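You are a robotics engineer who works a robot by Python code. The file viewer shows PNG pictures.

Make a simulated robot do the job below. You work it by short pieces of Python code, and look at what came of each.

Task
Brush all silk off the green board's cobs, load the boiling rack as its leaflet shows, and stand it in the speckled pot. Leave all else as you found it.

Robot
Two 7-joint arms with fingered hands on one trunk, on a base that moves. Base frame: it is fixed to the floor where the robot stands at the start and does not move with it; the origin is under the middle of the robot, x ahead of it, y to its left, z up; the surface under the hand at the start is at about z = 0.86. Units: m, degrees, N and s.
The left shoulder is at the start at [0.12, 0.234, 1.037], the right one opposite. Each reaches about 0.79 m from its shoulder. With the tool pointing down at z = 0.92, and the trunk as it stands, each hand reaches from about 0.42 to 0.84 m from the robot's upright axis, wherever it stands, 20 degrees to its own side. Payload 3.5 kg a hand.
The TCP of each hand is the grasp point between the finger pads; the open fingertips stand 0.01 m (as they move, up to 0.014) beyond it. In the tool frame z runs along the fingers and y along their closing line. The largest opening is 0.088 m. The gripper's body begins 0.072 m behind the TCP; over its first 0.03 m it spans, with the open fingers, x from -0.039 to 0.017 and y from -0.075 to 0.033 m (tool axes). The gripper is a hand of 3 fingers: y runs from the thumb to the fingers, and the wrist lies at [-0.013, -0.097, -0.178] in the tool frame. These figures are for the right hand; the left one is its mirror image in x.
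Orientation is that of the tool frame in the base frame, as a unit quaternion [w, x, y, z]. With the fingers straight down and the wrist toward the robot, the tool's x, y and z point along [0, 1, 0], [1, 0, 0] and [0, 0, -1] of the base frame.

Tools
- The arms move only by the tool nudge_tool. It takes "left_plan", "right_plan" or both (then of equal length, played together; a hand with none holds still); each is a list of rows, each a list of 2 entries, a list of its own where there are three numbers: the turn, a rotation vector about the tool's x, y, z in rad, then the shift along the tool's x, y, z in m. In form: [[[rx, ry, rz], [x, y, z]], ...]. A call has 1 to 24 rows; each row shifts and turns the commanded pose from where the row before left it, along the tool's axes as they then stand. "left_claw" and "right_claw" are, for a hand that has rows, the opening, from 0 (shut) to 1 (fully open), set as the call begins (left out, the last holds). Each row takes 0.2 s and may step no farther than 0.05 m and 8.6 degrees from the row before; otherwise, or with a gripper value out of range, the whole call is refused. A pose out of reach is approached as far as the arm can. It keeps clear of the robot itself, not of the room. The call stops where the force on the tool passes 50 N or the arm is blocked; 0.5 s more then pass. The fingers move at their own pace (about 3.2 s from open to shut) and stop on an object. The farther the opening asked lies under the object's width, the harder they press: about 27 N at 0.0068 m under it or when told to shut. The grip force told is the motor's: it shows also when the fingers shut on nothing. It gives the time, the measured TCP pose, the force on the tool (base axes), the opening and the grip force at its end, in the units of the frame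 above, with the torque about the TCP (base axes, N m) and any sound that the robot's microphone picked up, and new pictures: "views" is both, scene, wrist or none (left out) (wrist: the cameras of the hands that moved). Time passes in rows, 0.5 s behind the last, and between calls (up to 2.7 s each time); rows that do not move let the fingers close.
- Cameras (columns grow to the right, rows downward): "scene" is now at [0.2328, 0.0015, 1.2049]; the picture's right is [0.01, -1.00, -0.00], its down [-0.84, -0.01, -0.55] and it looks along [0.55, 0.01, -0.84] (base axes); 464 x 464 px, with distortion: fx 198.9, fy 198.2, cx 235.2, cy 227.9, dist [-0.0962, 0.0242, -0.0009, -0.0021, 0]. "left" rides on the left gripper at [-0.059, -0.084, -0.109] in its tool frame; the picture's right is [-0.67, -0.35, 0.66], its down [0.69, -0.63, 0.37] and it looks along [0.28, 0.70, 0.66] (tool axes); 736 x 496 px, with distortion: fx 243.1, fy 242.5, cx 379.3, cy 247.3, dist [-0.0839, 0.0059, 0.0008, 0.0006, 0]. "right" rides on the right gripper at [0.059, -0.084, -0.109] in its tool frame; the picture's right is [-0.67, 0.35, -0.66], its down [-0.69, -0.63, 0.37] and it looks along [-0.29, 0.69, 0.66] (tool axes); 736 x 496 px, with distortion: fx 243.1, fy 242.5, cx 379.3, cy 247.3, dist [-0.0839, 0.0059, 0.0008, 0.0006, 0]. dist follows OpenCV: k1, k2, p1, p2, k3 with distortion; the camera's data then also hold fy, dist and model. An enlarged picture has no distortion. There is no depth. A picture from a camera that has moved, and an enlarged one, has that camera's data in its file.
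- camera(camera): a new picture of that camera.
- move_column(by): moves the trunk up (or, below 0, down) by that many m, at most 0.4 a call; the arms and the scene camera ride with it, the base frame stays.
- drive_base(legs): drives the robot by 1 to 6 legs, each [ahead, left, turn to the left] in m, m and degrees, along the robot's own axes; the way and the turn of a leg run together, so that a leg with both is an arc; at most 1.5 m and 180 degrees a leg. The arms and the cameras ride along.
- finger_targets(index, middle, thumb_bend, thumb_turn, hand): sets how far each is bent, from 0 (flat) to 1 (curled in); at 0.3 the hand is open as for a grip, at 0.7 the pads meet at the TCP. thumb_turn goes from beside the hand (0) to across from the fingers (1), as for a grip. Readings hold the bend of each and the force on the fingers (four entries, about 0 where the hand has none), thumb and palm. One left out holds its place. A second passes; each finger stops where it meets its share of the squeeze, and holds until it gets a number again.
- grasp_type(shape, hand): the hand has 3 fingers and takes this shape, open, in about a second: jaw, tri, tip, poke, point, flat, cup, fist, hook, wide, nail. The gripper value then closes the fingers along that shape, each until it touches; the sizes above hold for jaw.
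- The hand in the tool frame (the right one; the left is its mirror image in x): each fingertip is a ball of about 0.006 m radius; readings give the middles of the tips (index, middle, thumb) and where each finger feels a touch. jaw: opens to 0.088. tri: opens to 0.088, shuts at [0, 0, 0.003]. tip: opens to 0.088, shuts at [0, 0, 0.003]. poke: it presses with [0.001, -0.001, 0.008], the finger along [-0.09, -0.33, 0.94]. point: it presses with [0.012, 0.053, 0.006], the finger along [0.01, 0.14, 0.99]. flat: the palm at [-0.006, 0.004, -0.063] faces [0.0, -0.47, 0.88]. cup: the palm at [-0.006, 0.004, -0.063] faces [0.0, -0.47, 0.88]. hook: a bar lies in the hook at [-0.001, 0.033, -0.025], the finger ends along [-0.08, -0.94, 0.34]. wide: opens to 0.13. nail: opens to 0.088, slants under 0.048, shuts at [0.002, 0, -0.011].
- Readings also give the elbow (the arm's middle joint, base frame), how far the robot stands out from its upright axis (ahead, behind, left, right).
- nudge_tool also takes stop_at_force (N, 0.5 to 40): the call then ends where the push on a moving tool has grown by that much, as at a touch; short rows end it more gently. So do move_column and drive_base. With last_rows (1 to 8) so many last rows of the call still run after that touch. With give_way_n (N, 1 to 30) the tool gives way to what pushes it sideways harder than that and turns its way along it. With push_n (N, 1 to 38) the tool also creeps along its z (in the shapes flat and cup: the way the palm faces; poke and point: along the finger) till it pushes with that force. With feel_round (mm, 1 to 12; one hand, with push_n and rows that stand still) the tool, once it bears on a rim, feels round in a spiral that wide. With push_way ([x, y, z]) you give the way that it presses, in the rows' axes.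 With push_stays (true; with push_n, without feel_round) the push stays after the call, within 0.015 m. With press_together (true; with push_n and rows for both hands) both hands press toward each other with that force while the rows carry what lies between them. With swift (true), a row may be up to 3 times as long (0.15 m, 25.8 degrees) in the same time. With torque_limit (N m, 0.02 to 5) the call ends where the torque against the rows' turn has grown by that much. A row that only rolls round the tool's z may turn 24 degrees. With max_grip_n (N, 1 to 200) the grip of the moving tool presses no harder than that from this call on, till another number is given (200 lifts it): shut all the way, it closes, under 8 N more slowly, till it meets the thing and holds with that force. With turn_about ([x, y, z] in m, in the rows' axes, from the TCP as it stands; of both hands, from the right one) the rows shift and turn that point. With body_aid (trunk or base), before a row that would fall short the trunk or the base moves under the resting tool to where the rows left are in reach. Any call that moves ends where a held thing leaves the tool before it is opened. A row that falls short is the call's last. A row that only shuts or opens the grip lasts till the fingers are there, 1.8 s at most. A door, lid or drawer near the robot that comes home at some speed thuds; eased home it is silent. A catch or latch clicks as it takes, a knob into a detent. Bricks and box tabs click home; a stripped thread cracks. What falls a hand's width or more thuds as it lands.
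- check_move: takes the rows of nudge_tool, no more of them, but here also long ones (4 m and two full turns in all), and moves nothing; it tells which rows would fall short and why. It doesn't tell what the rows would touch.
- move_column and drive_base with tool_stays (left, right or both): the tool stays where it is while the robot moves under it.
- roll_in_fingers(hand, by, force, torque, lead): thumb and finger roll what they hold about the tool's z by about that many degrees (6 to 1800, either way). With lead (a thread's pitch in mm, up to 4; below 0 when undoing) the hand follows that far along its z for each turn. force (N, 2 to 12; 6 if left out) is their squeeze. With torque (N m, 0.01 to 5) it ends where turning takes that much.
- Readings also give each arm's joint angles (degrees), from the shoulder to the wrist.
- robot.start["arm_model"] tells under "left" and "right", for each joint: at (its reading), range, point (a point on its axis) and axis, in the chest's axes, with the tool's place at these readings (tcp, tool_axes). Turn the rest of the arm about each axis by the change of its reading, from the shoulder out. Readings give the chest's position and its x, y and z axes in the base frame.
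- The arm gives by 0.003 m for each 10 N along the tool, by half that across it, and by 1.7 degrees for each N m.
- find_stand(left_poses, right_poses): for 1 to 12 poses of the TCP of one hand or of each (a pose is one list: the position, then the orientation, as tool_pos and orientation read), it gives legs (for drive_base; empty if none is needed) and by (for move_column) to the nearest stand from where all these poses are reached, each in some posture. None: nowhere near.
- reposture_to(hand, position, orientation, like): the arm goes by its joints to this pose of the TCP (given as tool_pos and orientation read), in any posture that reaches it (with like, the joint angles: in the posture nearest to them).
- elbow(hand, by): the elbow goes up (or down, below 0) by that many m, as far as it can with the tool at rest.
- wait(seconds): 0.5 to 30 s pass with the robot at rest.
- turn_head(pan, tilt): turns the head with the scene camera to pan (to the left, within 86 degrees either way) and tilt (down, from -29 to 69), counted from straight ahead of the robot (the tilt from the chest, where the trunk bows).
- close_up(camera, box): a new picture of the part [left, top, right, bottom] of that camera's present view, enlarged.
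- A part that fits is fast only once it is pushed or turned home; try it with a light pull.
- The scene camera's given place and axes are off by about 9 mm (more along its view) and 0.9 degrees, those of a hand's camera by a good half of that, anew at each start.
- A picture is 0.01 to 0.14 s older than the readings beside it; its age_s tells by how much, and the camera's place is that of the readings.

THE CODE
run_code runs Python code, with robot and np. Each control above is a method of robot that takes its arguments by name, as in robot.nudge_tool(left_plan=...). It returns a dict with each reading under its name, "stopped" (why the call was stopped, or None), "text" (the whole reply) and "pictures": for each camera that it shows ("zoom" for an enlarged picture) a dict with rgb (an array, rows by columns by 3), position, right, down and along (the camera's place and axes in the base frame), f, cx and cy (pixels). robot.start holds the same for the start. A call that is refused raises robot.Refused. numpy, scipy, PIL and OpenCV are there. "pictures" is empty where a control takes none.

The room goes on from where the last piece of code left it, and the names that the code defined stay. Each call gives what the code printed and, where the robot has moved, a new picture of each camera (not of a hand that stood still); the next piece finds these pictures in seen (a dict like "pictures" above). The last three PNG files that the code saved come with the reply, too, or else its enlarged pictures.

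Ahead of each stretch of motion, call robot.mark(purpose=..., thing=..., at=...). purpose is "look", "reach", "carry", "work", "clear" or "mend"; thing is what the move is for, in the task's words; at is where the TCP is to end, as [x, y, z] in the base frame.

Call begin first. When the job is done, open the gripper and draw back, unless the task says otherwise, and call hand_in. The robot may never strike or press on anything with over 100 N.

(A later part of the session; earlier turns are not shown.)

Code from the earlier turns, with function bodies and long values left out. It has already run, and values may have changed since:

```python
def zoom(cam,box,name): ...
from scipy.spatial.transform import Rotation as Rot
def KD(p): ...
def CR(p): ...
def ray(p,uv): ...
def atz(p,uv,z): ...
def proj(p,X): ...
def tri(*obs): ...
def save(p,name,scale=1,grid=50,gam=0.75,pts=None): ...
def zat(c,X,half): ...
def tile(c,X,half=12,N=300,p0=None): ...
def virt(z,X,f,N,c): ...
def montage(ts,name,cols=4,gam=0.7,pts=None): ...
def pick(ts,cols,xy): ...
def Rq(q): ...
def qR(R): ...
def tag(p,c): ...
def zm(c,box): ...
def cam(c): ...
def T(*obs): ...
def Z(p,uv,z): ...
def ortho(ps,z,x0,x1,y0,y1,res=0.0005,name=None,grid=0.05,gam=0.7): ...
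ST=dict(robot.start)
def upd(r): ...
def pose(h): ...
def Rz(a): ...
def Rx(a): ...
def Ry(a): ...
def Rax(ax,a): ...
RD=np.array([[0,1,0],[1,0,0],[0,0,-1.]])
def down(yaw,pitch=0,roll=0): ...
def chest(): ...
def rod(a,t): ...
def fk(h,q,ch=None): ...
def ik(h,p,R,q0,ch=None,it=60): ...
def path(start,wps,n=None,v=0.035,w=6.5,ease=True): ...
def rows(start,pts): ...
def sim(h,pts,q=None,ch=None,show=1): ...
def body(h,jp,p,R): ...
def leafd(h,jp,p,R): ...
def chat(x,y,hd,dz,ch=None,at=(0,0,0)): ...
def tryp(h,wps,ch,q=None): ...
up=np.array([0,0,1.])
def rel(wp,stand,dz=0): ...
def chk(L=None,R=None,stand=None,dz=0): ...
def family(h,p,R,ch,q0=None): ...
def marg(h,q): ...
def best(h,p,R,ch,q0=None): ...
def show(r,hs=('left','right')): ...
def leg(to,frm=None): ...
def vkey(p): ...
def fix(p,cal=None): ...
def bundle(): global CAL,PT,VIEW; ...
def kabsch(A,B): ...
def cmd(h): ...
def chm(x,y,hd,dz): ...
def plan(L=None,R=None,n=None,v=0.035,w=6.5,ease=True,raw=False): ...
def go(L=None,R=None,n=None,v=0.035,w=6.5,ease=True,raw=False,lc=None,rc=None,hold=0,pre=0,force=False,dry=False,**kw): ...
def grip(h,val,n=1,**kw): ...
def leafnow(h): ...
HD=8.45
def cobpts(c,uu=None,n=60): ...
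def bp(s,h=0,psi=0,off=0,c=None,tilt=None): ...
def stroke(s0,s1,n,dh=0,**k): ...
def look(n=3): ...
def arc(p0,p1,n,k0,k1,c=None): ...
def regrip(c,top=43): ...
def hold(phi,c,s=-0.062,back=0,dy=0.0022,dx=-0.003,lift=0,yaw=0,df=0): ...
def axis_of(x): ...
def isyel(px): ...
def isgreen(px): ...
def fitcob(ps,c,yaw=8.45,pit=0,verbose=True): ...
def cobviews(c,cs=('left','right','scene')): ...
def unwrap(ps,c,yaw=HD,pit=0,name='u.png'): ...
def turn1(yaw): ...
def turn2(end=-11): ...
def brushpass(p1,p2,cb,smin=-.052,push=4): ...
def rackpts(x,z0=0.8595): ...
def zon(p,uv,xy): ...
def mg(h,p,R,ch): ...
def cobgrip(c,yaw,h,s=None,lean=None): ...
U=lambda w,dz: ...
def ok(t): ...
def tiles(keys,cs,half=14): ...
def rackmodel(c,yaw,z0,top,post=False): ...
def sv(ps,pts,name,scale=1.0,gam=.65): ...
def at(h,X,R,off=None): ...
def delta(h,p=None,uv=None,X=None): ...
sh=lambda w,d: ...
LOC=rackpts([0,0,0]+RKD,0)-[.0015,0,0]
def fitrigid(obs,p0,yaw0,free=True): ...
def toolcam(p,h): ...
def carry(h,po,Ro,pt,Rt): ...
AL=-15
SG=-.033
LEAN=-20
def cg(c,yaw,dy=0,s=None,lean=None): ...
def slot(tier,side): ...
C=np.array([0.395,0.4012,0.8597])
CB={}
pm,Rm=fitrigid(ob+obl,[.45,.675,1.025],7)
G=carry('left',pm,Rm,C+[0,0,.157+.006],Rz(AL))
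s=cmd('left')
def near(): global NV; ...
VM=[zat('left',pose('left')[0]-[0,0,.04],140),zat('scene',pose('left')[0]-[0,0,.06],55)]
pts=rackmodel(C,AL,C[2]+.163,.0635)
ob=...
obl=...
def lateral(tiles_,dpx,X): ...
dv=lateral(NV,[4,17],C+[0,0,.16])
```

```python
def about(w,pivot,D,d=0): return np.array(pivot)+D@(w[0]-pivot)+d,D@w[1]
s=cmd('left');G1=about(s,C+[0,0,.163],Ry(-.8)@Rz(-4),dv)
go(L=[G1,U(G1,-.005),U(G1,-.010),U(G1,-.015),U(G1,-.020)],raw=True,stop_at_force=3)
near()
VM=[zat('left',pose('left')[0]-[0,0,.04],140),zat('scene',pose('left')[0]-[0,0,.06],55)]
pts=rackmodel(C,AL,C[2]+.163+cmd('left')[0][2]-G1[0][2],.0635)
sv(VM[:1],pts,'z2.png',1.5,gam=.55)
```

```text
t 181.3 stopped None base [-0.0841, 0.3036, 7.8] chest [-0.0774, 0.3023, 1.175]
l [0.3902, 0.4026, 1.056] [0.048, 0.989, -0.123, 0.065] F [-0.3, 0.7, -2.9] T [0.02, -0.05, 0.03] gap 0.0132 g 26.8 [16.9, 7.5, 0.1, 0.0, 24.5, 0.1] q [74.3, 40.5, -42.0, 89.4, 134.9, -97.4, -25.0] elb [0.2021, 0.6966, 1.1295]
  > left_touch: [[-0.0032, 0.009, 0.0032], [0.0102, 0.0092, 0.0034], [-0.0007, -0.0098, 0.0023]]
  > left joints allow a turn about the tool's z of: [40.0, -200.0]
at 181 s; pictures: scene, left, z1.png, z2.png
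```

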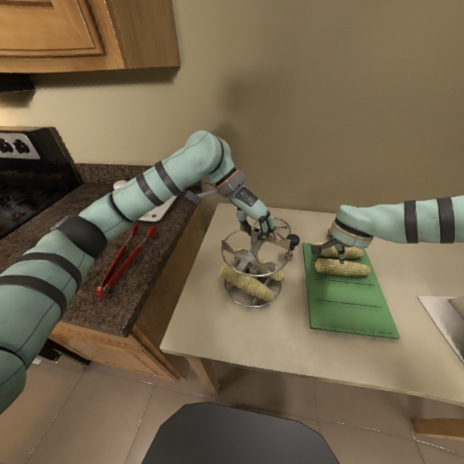

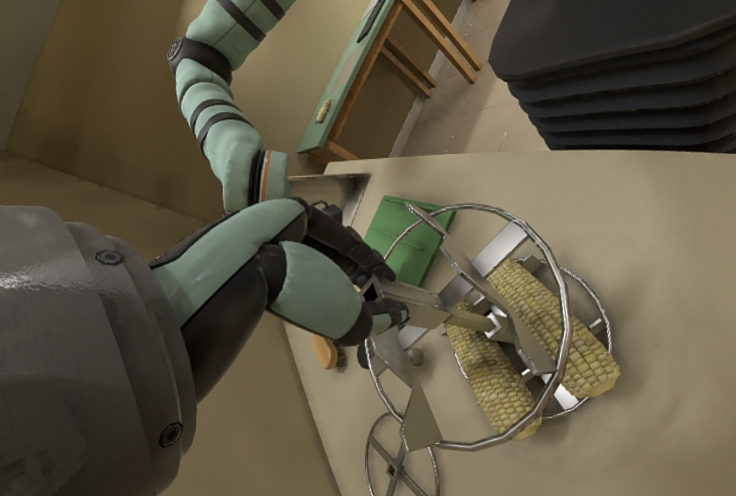

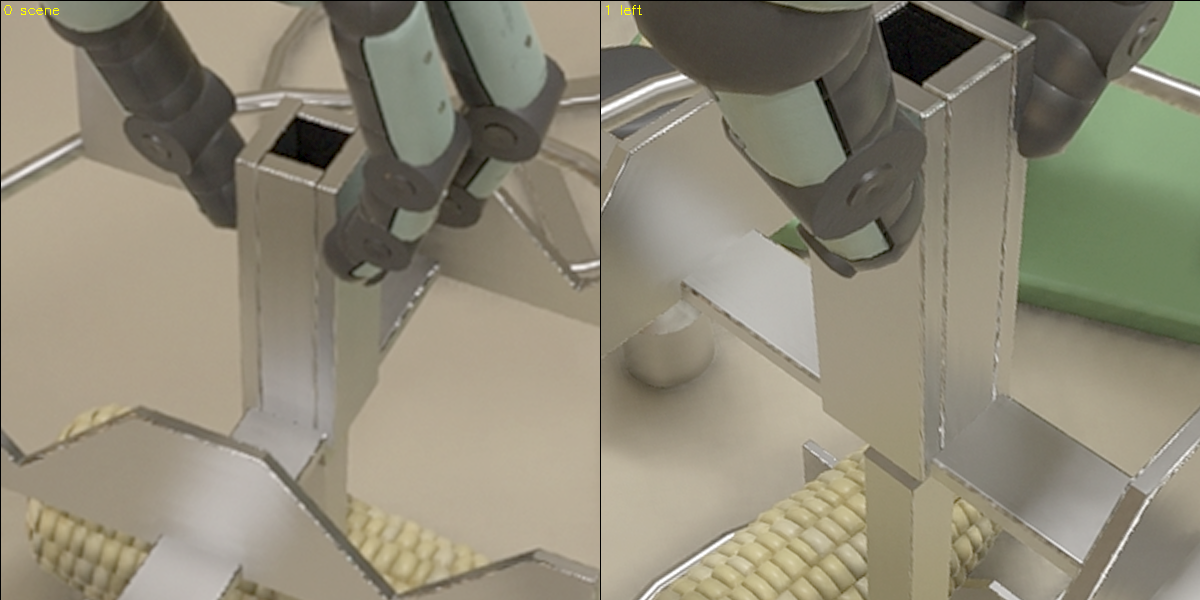

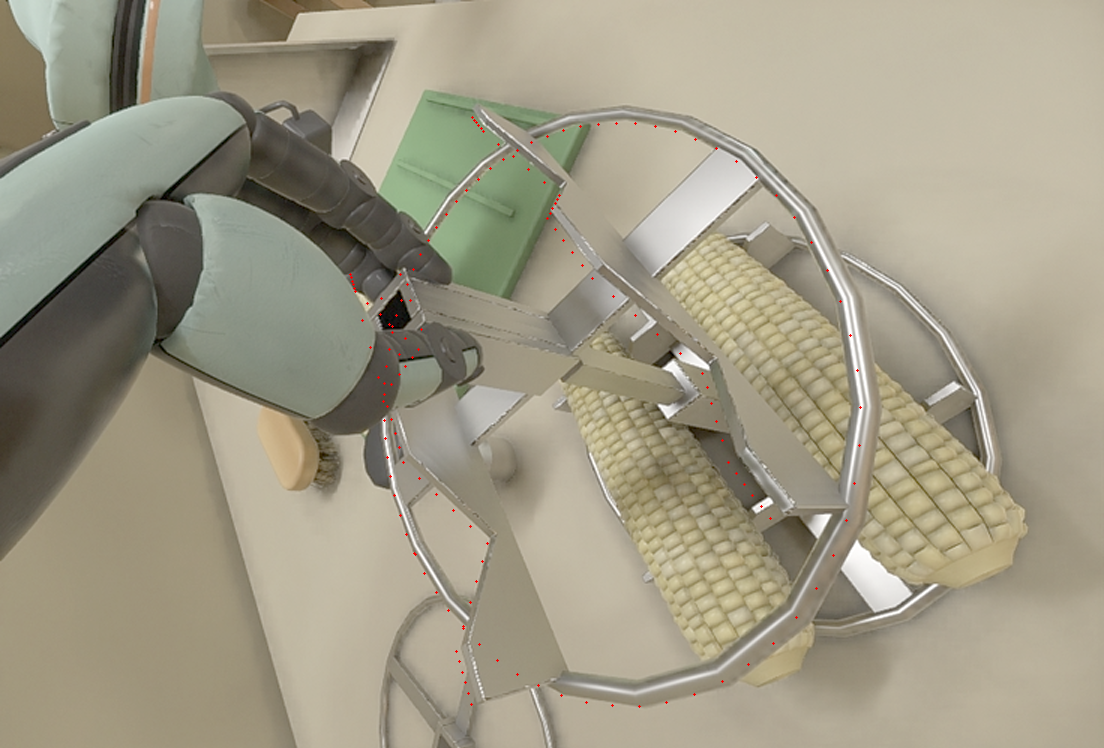

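```python
s=cmd('left');G2=about(s,C+[0,0,.143],Rz(-1),[.0006,0,0])
go(L=[U(G2,-z) for z in np.linspace(.004,.084,17)],raw=True,stop_at_force=6)
print('moved',cmd('left')[0][2]-G2[0][2])
VM=[zat('left',pose('left')[0]-[0,0,.04],140),zat('scene',pose('left')[0]-[0,0,.04],48)]
pts=rackmodel(C,AL,C[2]+.064,.0635)
sv(VM[:1],pts,'z2.png',1.5,gam=.55);sv(VM[1:],pts,'z3.png',2,gam=.6)
```

```text
t 185.5 stopped stopped in row 17 (left hand): the force on the tool changed by as much as was asked; the commanded pose now lies on the row's line, as far along as the tool got base [-0.0841, 0.3036, 7.8] chest [-0.0779, 0.3019, 1.175]
l [0.3897, 0.4032, 0.9762] [0.046, 0.988, -0.132, 0.068] F [0.2, -0.9, 0.0] T [0.01, 0.0, 0.01] gap 0.0127 g 27.0 [17.3, 9.1, 0.1, 0.0, 24.8, 0.1] q [65.5, 37.3, -43.0, 88.5, 126.5, -93.6, -33.2] elb [0.1908, 0.6923, 1.0803]
  > left_touch: [[-0.0035, 0.0088, 0.0035], [0.0104, 0.0083, 0.0027], [0.0, -0.0096, 0.0022]]
  > left joints allow a turn about the tool's z of: [200.0, -140.0]
  > stopped in row 17 (left hand): the force on the tool changed by as much as was asked; the commanded pose now lies on the row's line, as far along as the tool got
moved -0.07942204699493915
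at 185 s; pictures: scene, left, z2.png, z3.png
```

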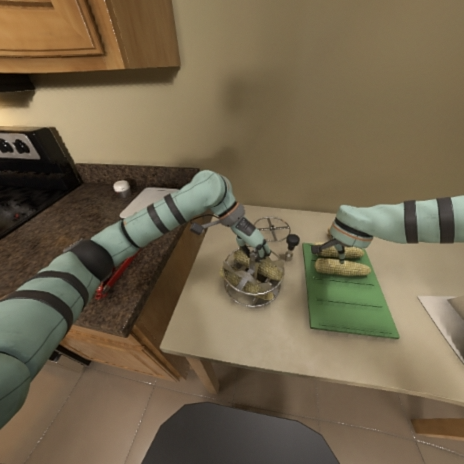

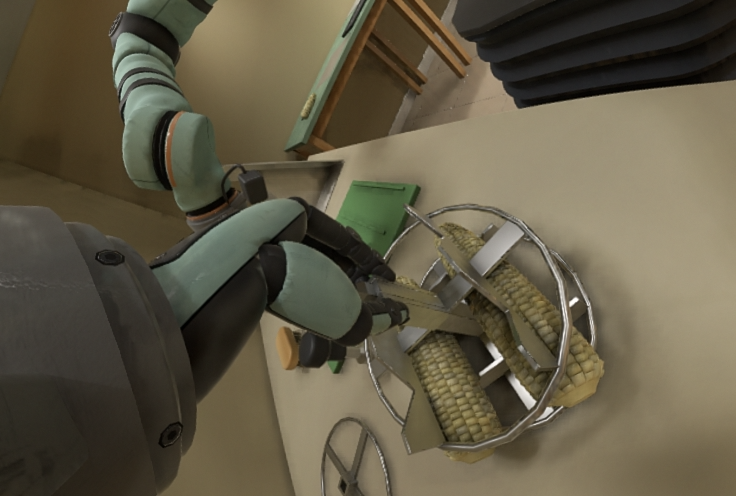

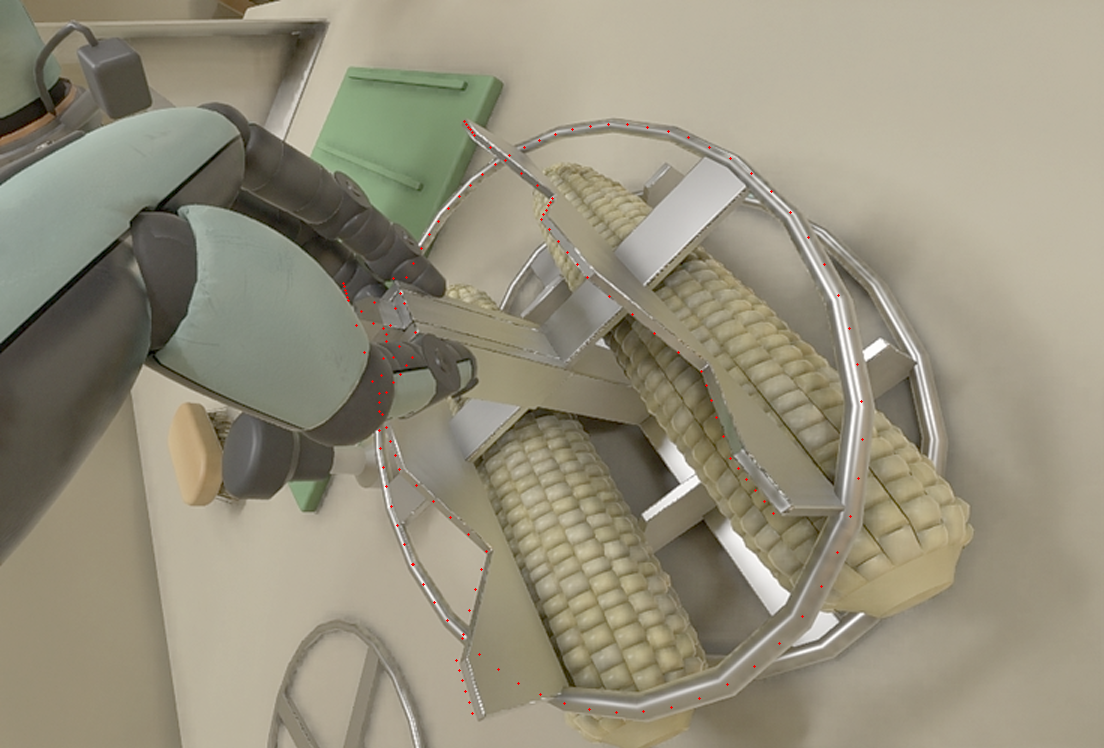

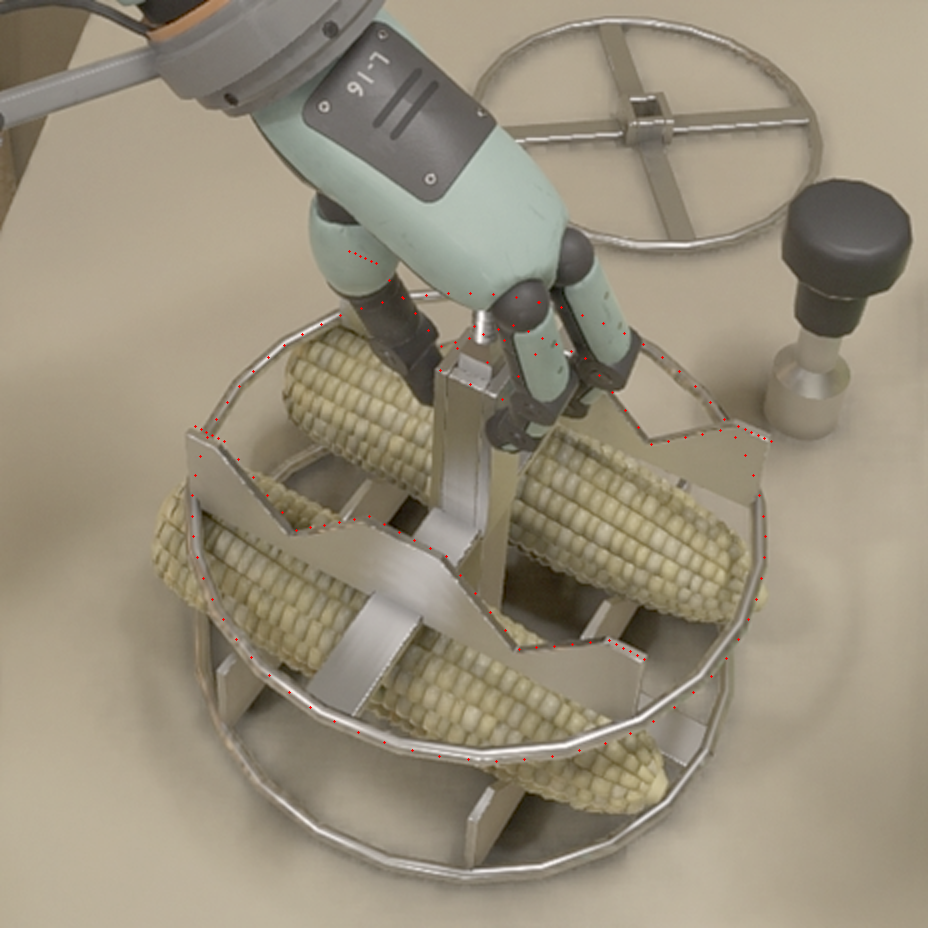

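```python
V=cobviews(CB[2],('right',));x0=fitcob(V,CB[2])
g=sh(cg(CB[2],HD),[-.0005,0,-.002]);s=cmd('left');sr=cmd('right')
robot.mark(purpose='reach',thing='third cob',at=g[0].tolist())
LW=(np.array([.42,.59,1.03]),down(-90,4,4))
PL=[s,s]+path(s,[U(s,.065),LW],n=9);PR=path(sr,[U(g,.02),g],n=6);PR=[sr]*5+PR
go(L=PL,R=PR,raw=True,lc=.62)
grip('right',0,2);print(ST['right_fingertips'])
c,a=slot(1,1);p=cg(c,a+1,dy=-.001);ey=Rz(a)@[1,0,0];es=Rz(a)@[0,1,0];p=sh(p,-.002*es)
robot.mark(purpose='carry',thing='third cob',at=p[0].tolist())
go(R=[U(g,.06),([.43,.26,1.03],down(35,0,LEAN)),sh(U(p,.078),.003*es-.01*ey),sh(U(p,.045),.003*es+.002*ey),U(p,.012)])
V=[zat('left',c+[0,0,.01],110),zat('right',c+[0,0,.012],140)];pts=cobpts(c+[0,0,.012],axis_of([0,0,0,a,-3]));sv(V,pts,'z1.png',1.1);print(delta('right'))
sv([zat('scene',C+[0,0,.1],50)],pts,'z2.png',2)
```

```text
cob [0.498  0.1448 0.8936 8.0147 0.942 ] 59 0.25
t 190.0 stopped None base [-0.0841, 0.3036, 7.8] chest [-0.0786, 0.304, 1.175]
l [0.424, 0.588, 1.0284] [0.037, 0.999, 0.002, 0.036] F [-0.9, 0.4, -0.3] T [-0.02, 0.01, 0.01] gap 0.0531 g 0.2 [0.0, 0.0, 0.1, 0.1, 0.0, 0.0] q [66.6, 55.4, -37.5, 75.6, 143.7, -105.1, -34.5] elb [0.1489, 0.7628, 1.129]
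r [0.4932, 0.1804, 0.8952] [0.132, 0.644, 0.745, -0.114] F [0.3, -0.3, 1.2] T [0.01, 0.0, 0.0] gap 0.0542 g 0.1 [0.0, 0.1, 0.0, 0.0, 0.1, 0.0] q [99.3, 49.6, -111.3, 101.4, -152.9, 76.5, -116.4] elb [0.2983, -0.0055, 1.2317]
  > left joints allow a turn about the tool's z of: [30.0, -160.0]
  > right joints allow a turn about the tool's z of: [130.0, -40.0]
t 191.5 stopped None base [-0.0841, 0.3035, 7.8] chest [-0.0786, 0.3039, 1.175]
r [0.4932, 0.1801, 0.8952] [0.132, 0.644, 0.745, -0.114] F [0.0, -0.7, -0.4] T [0.02, -0.02, 0.03] gap 0.0339 g 24.7 [14.6, 9.5, 0.0, 0.0, 22.9, 0.1] q [99.4, 49.6, -111.3, 101.4, -153.0, 76.5, -116.4] elb [0.2983, -0.0055, 1.2317]
  > left_mean force: [0.05, -0.11, 0.04]
  > right_mean force: [0.18, -0.13, -0.13]
  > right_touch: [[0.0049, 0.0194, 0.0021], [-0.0084, 0.0198, 0.004], [-0.0002, -0.0219, -0.0006]]
  > right joints allow a turn about the tool's z of: [130.0, -40.0]
[[0.0048, 0.0221, 0.0028], [-0.0105, 0.0237, 0.0033], [0.0012, -0.025, 0.0021]]
t 195.2 stopped None base [-0.0841, 0.3036, 7.8] chest [-0.0791, 0.3049, 1.174]
r [0.3737, 0.4463, 0.977] [0.171, 0.12, 0.978, -0.023] F [0.5, -0.1, -1.7] T [-0.03, 0.05, -0.04] gap 0.0315 g 24.8 [13.8, 8.6, 0.0, 0.0, 22.7, 0.0] q [109.2, 32.2, -98.5, 104.2, -135.9, 49.7, -151.3] elb [0.3043, 0.0985, 1.2699]
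  > right_touch: [[0.0043, 0.0184, 0.0019], [-0.0092, 0.0206, 0.004], [0.0001, -0.0223, 0.0018]]
  > right joints allow a turn about the tool's z of: [130.0, -10.0]
[ 0.0014  0.0021 -0.0016]
at 195 s; pictures: scene, right, left, z1.png, z2.png
```

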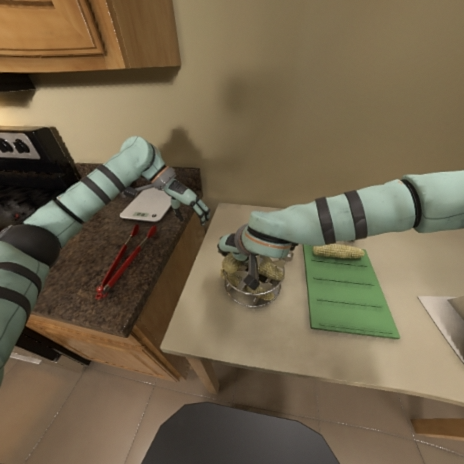

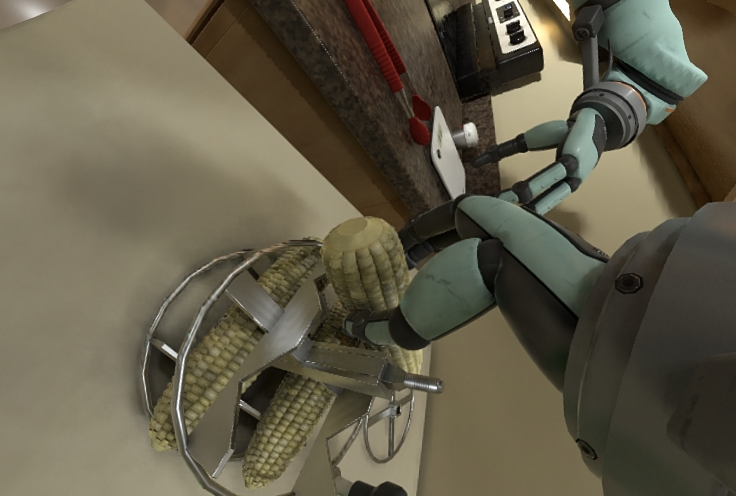

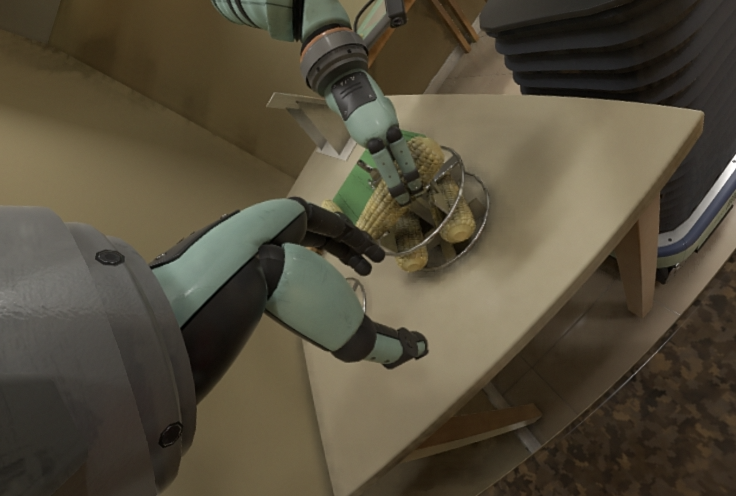

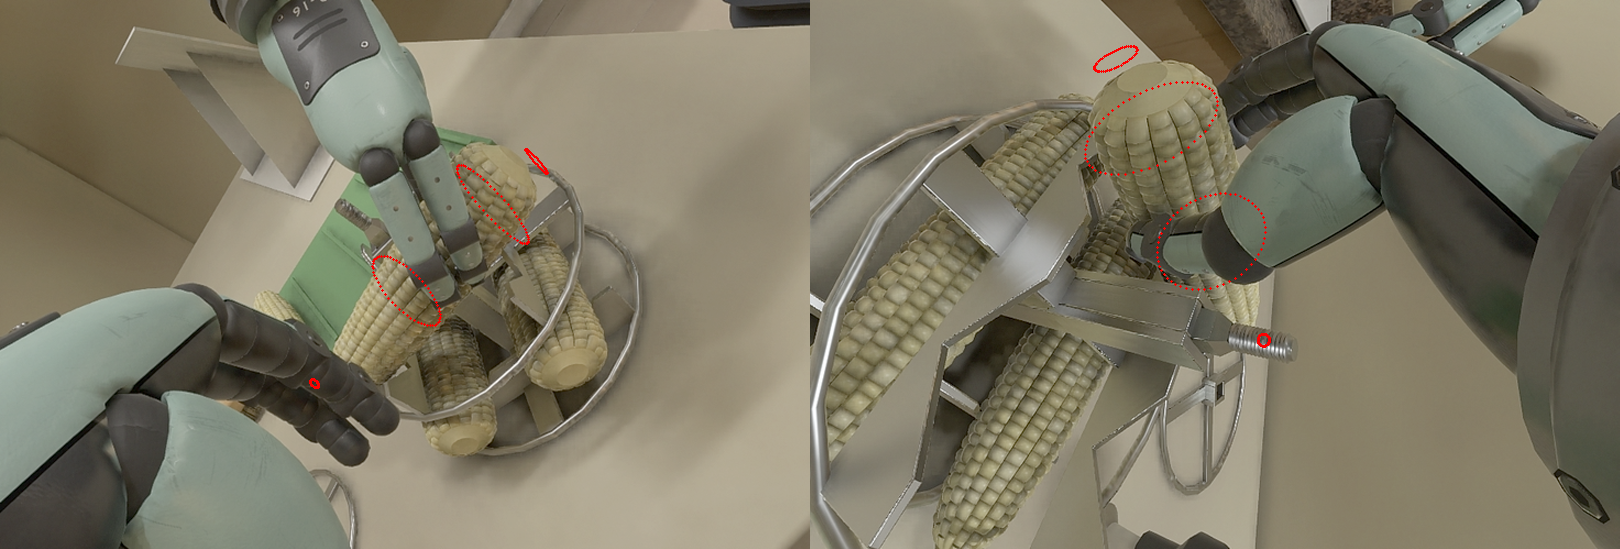

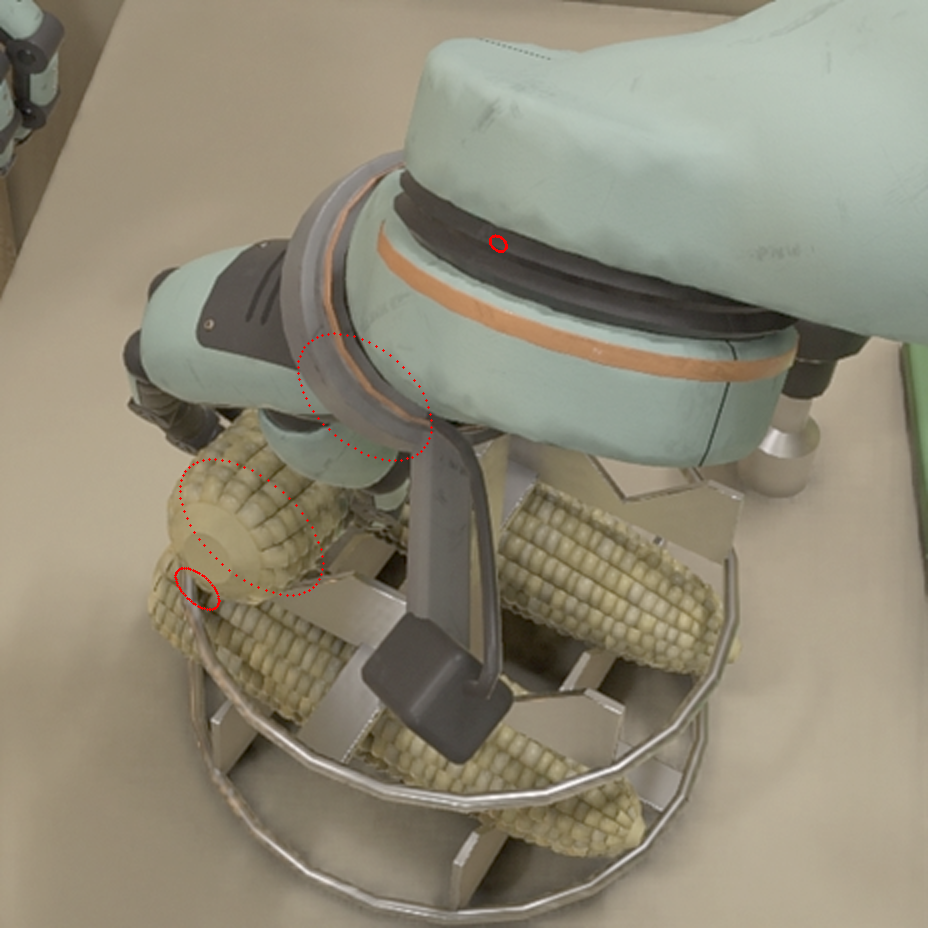

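```python
p2=sh(p,.004*es-.001*ey-.005*up);p2=(p2[0],Rax(ey,-2)@p2[1])
go(R=[U(p2,.009),p2],n=4,stop_at_force=3.5)
s1=cmd('right');g=cg(CB[3],HD)
sv([zat('scene',C+[0,0,.1],50),zat('right',c,140)],cobpts(c,axis_of([0,0,0,a,-3])),'z1.png',1.3)
robot.mark(purpose='reach',thing='fourth cob',at=g[0].tolist())
go(R=[sh(U(s1,.04),.003*es),sh(U(s1,.078),.003*es-.005*ey),([.45,.27,1.035],down(35,0,LEAN)),U(g,.05)],v=.04,rc=.6,pre=4)
sv([zat('scene',C+[0,0,.1],50),zat('left',c,110)],cobpts(c,axis_of([0,0,0,a,-3])),'z2.png',1.3)
V=cobviews(CB[3],('right',));x0=fitcob(V,CB[3]);print(CB[3],leafnow('right'))
```

```text
t 196.5 stopped None base [-0.0841, 0.3035, 7.8] chest [-0.0796, 0.3046, 1.174]
r [0.3692, 0.4459, 0.9615] [0.19, 0.121, 0.974, -0.022] F [-0.3, -0.9, 1.8] T [0.03, -0.02, -0.02] gap 0.0314 g 25.7 [17.8, 9.2, 0.0, 0.0, 23.9, 0.0] q [108.0, 30.9, -99.5, 105.6, -143.2, 52.0, -147.1] elb [0.3048, 0.1042, 1.2602]
  > right_touch: [[0.0054, 0.0191, 0.0024], [-0.0095, 0.0182, 0.0035], [0.0003, -0.0224, 0.0028]]
  > right joints allow a turn about the tool's z of: [110.0, -10.0]
t 201.6 stopped None base [-0.0841, 0.3035, 7.8] chest [-0.0774, 0.3044, 1.1721]
r [0.5614, 0.1887, 0.9469] [0.132, 0.643, 0.746, -0.115] F [-0.8, 0.0, 0.3] T [0.02, 0.01, 0.01] gap 0.055 g 0.1 [0.1, 0.1, 0.0, 0.0, 0.1, 0.1] q [103.7, 46.8, -109.0, 85.3, -138.5, 70.2, -130.7] elb [0.3003, 0.0164, 1.2469]
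  > right joints allow a turn about the tool's z of: [90.0, -30.0]
cob [0.5671 0.1551 0.8919 8.2826 0.2532] 35 0.2
[0.568  0.1551 0.8935] 0.158
at 202 s; pictures: scene, right, z1.png, z2.png
```

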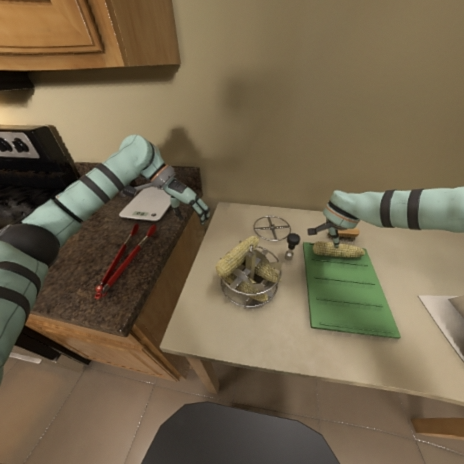

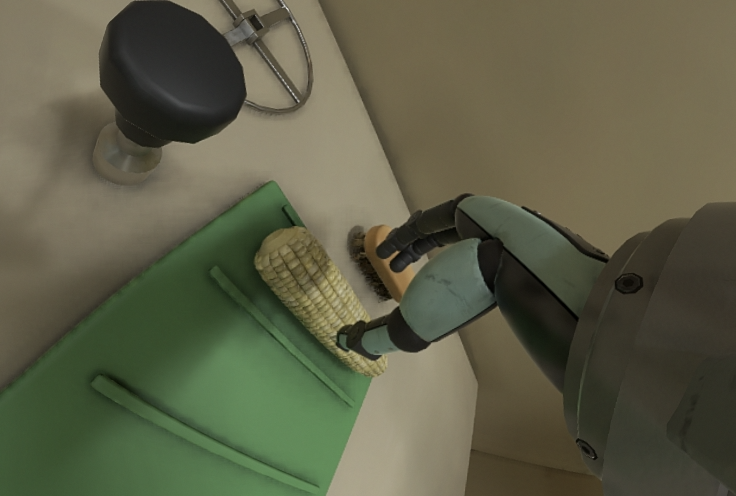

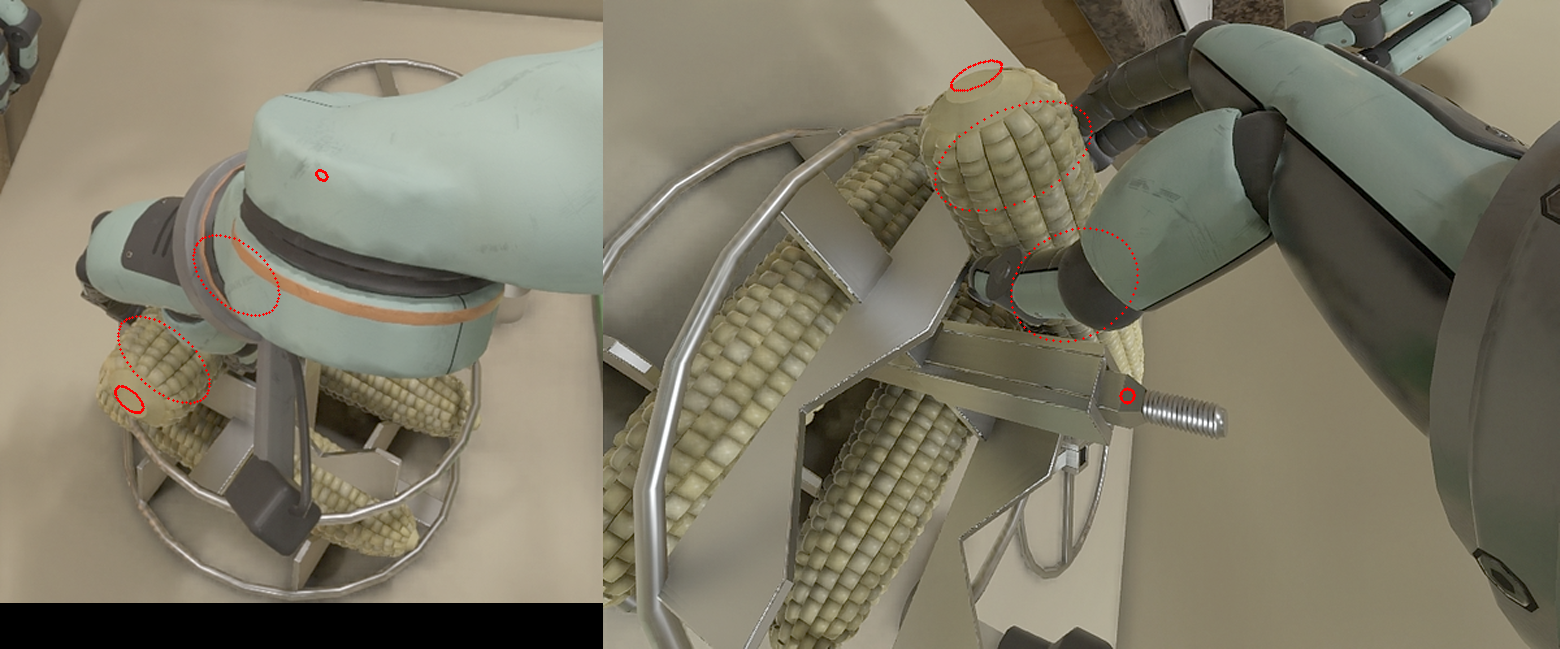

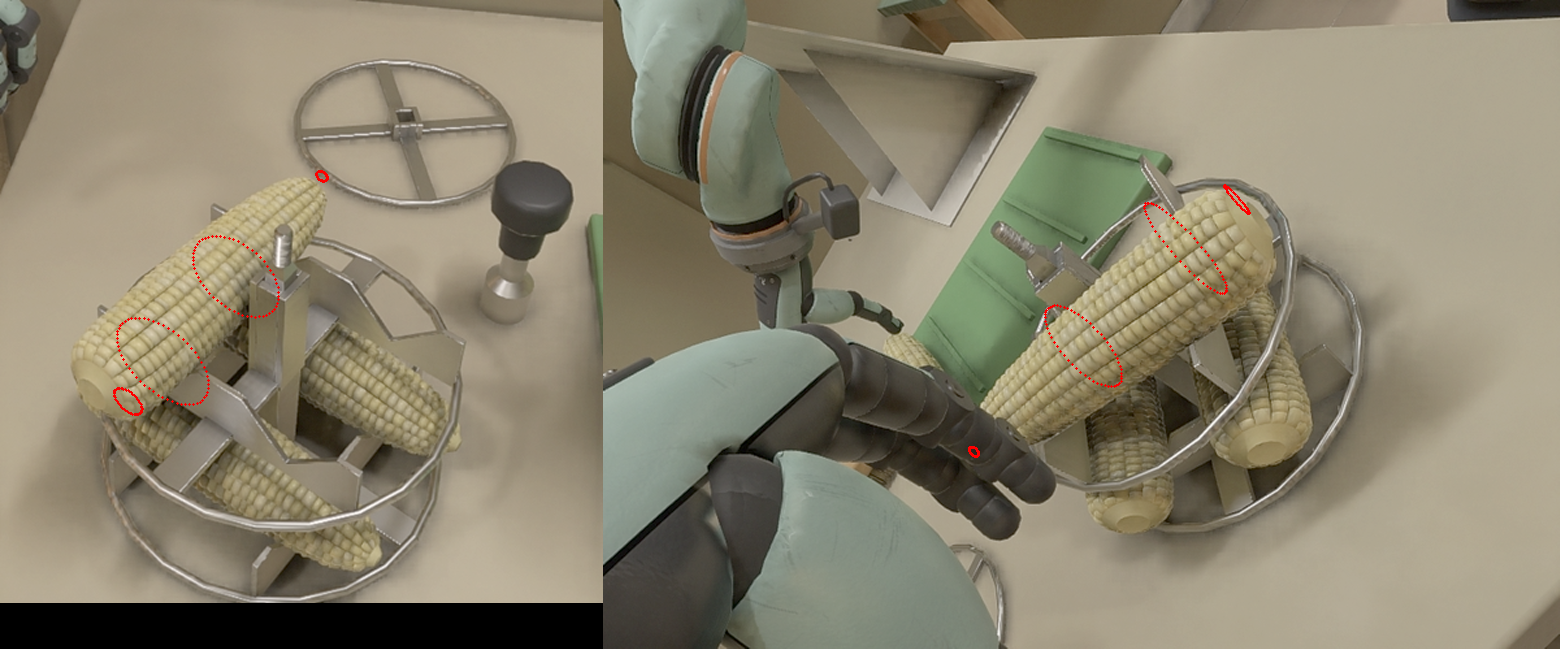

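```python
VR=[zat('scene',C+[0,0,.08],46),zat('left',C+[0,0,.1],100)]
sv(VR[:1],None,'z1.png',2);sv(VR[1:],None,'z2.png',1.5)
```

```text
at 202 s; pictures: z1.png, z2.png
```

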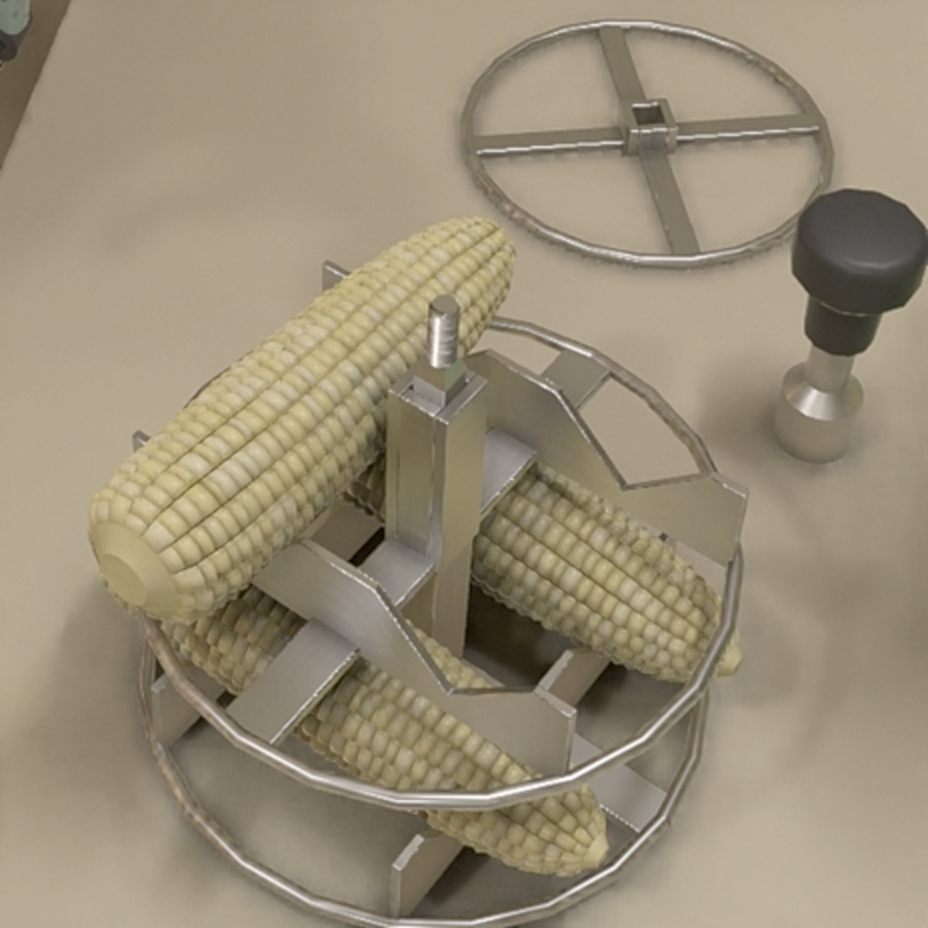

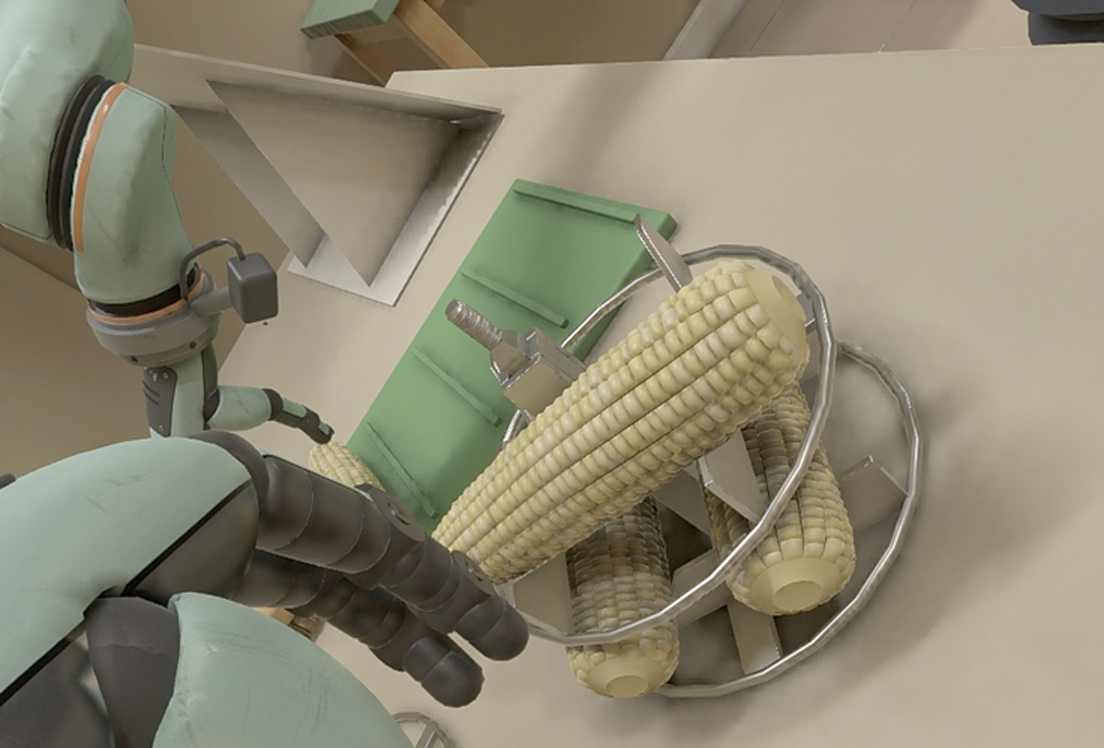

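```python
import inspect
pk={(1,0):(573,712),(1,1):(538,690),(1,2):(450,692),(1,3):(381,587),(1,4):(302,541),(1,7):(136,434),(0,0):(746,491),(0,1):(714,473),(0,2):(625,487),(0,3):(560,391),(0,4):(486,352),(0,7):(326,262)}
pp,RR=fitrigid([(VR[0],LOC[j,i],np.array(uv)/2) for (j,i),uv in pk.items()],[.393,.408,.9237],-21,free=False)
print(Z(VR[0],(445/2,302/2),1.017), T((VR[0],(445/2,302/2)),(VR[1],(454/1.5,310/1.5))))
yaw=np.degrees(np.arctan2(RR[1,0],RR[0,0]))
pts=np.vstack([rackmodel(pp,yaw,.9237,.064),rackmodel(pp,yaw+90,.8597,.064,post=True)])
sv(VR,pts,'a.png',1.6)
```

```text
pos [0.3897 0.4109 0.9237] tilt [-0. -0.] yaw -20.6 res 0.001
[0.3913 0.4117 1.017 ] (array([0.3896, 0.4114, 1.0186]), [0.0001, 0.0001])
at 202 s; pictures: a.png
```

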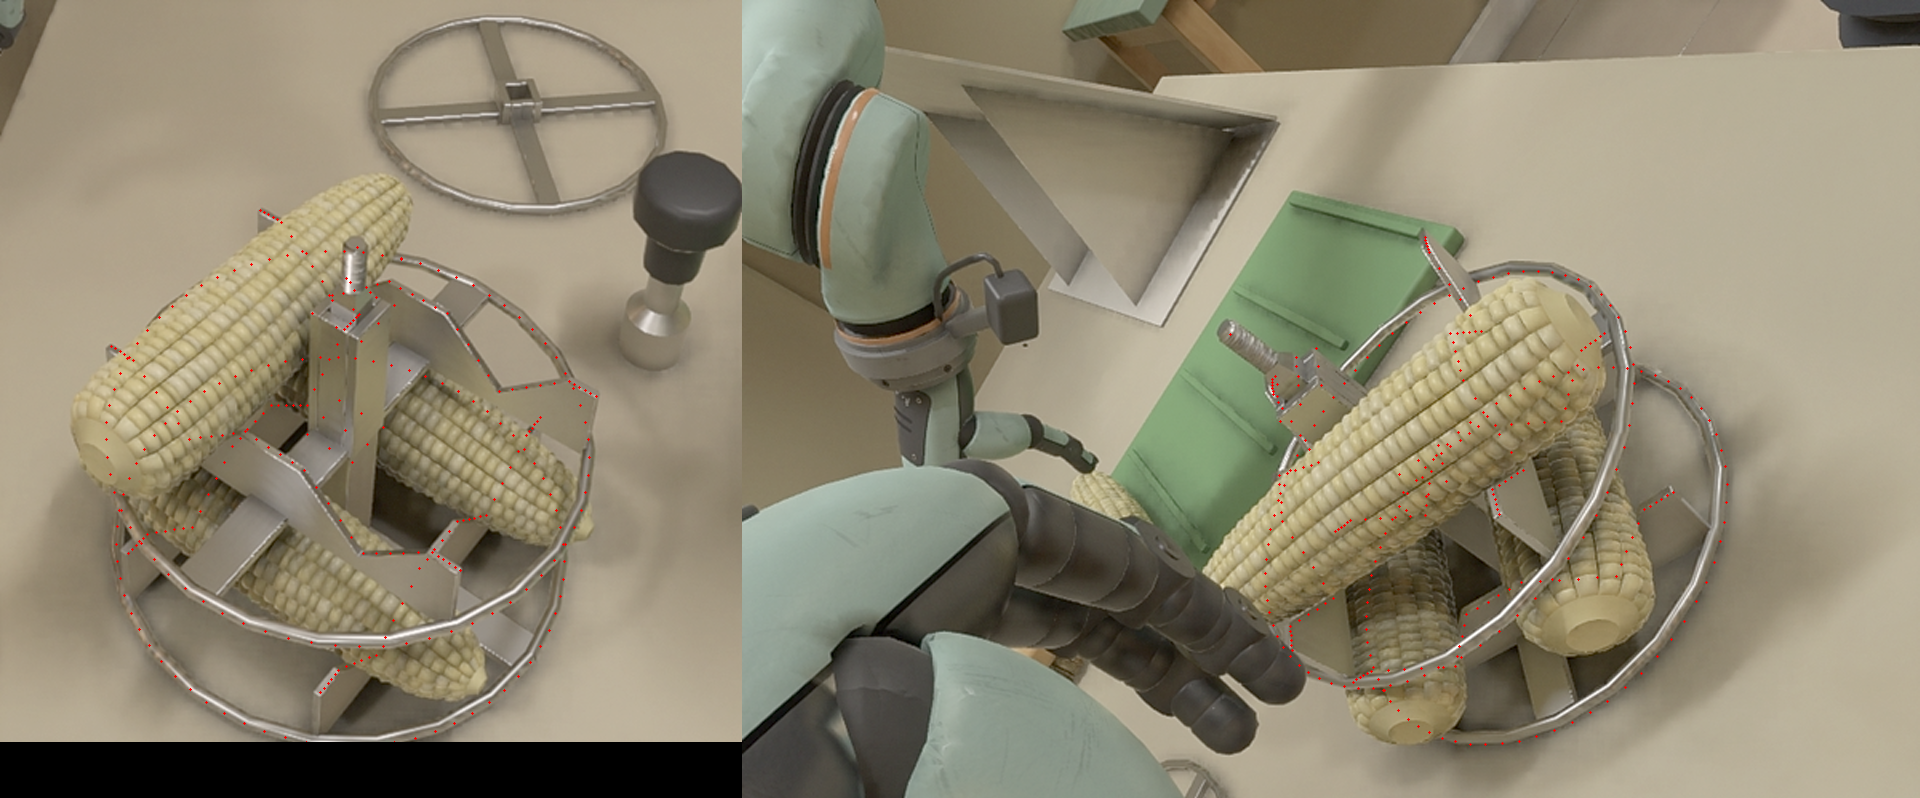

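```python
C=np.array([.3897,.411,.8597]);AL=-20.6
print(SG,LEAN)
g=sh(cg(CB[3],HD),[-.0005,0,-.002])
c,a=slot(1,-1);p=cg(c,a+1,dy=-.001);print(g[0],c,a,p[0])
way=[U(g,.06),(np.array([.52,.21,1.01]),down(15,0,LEAN)),(np.array([.44,.27,1.035]),down(40,0,LEAN)),sh(U(p,.05),Rz(a)@[-.008,0,0]),U(p,.014)]
print(chk(R=[g]+way))
show_=[cam('scene'),cam('right')];sv(show_,np.array([g[0],CB[3]]),'a.png',1.3)
```

```text
-0.033 -20
[0.5624 0.1897 0.894 ] [0.377  0.3773 0.9642] 69.4 [0.3444 0.39   0.9667]
every row is in reach
at 202 s; pictures: scene, a.png
```

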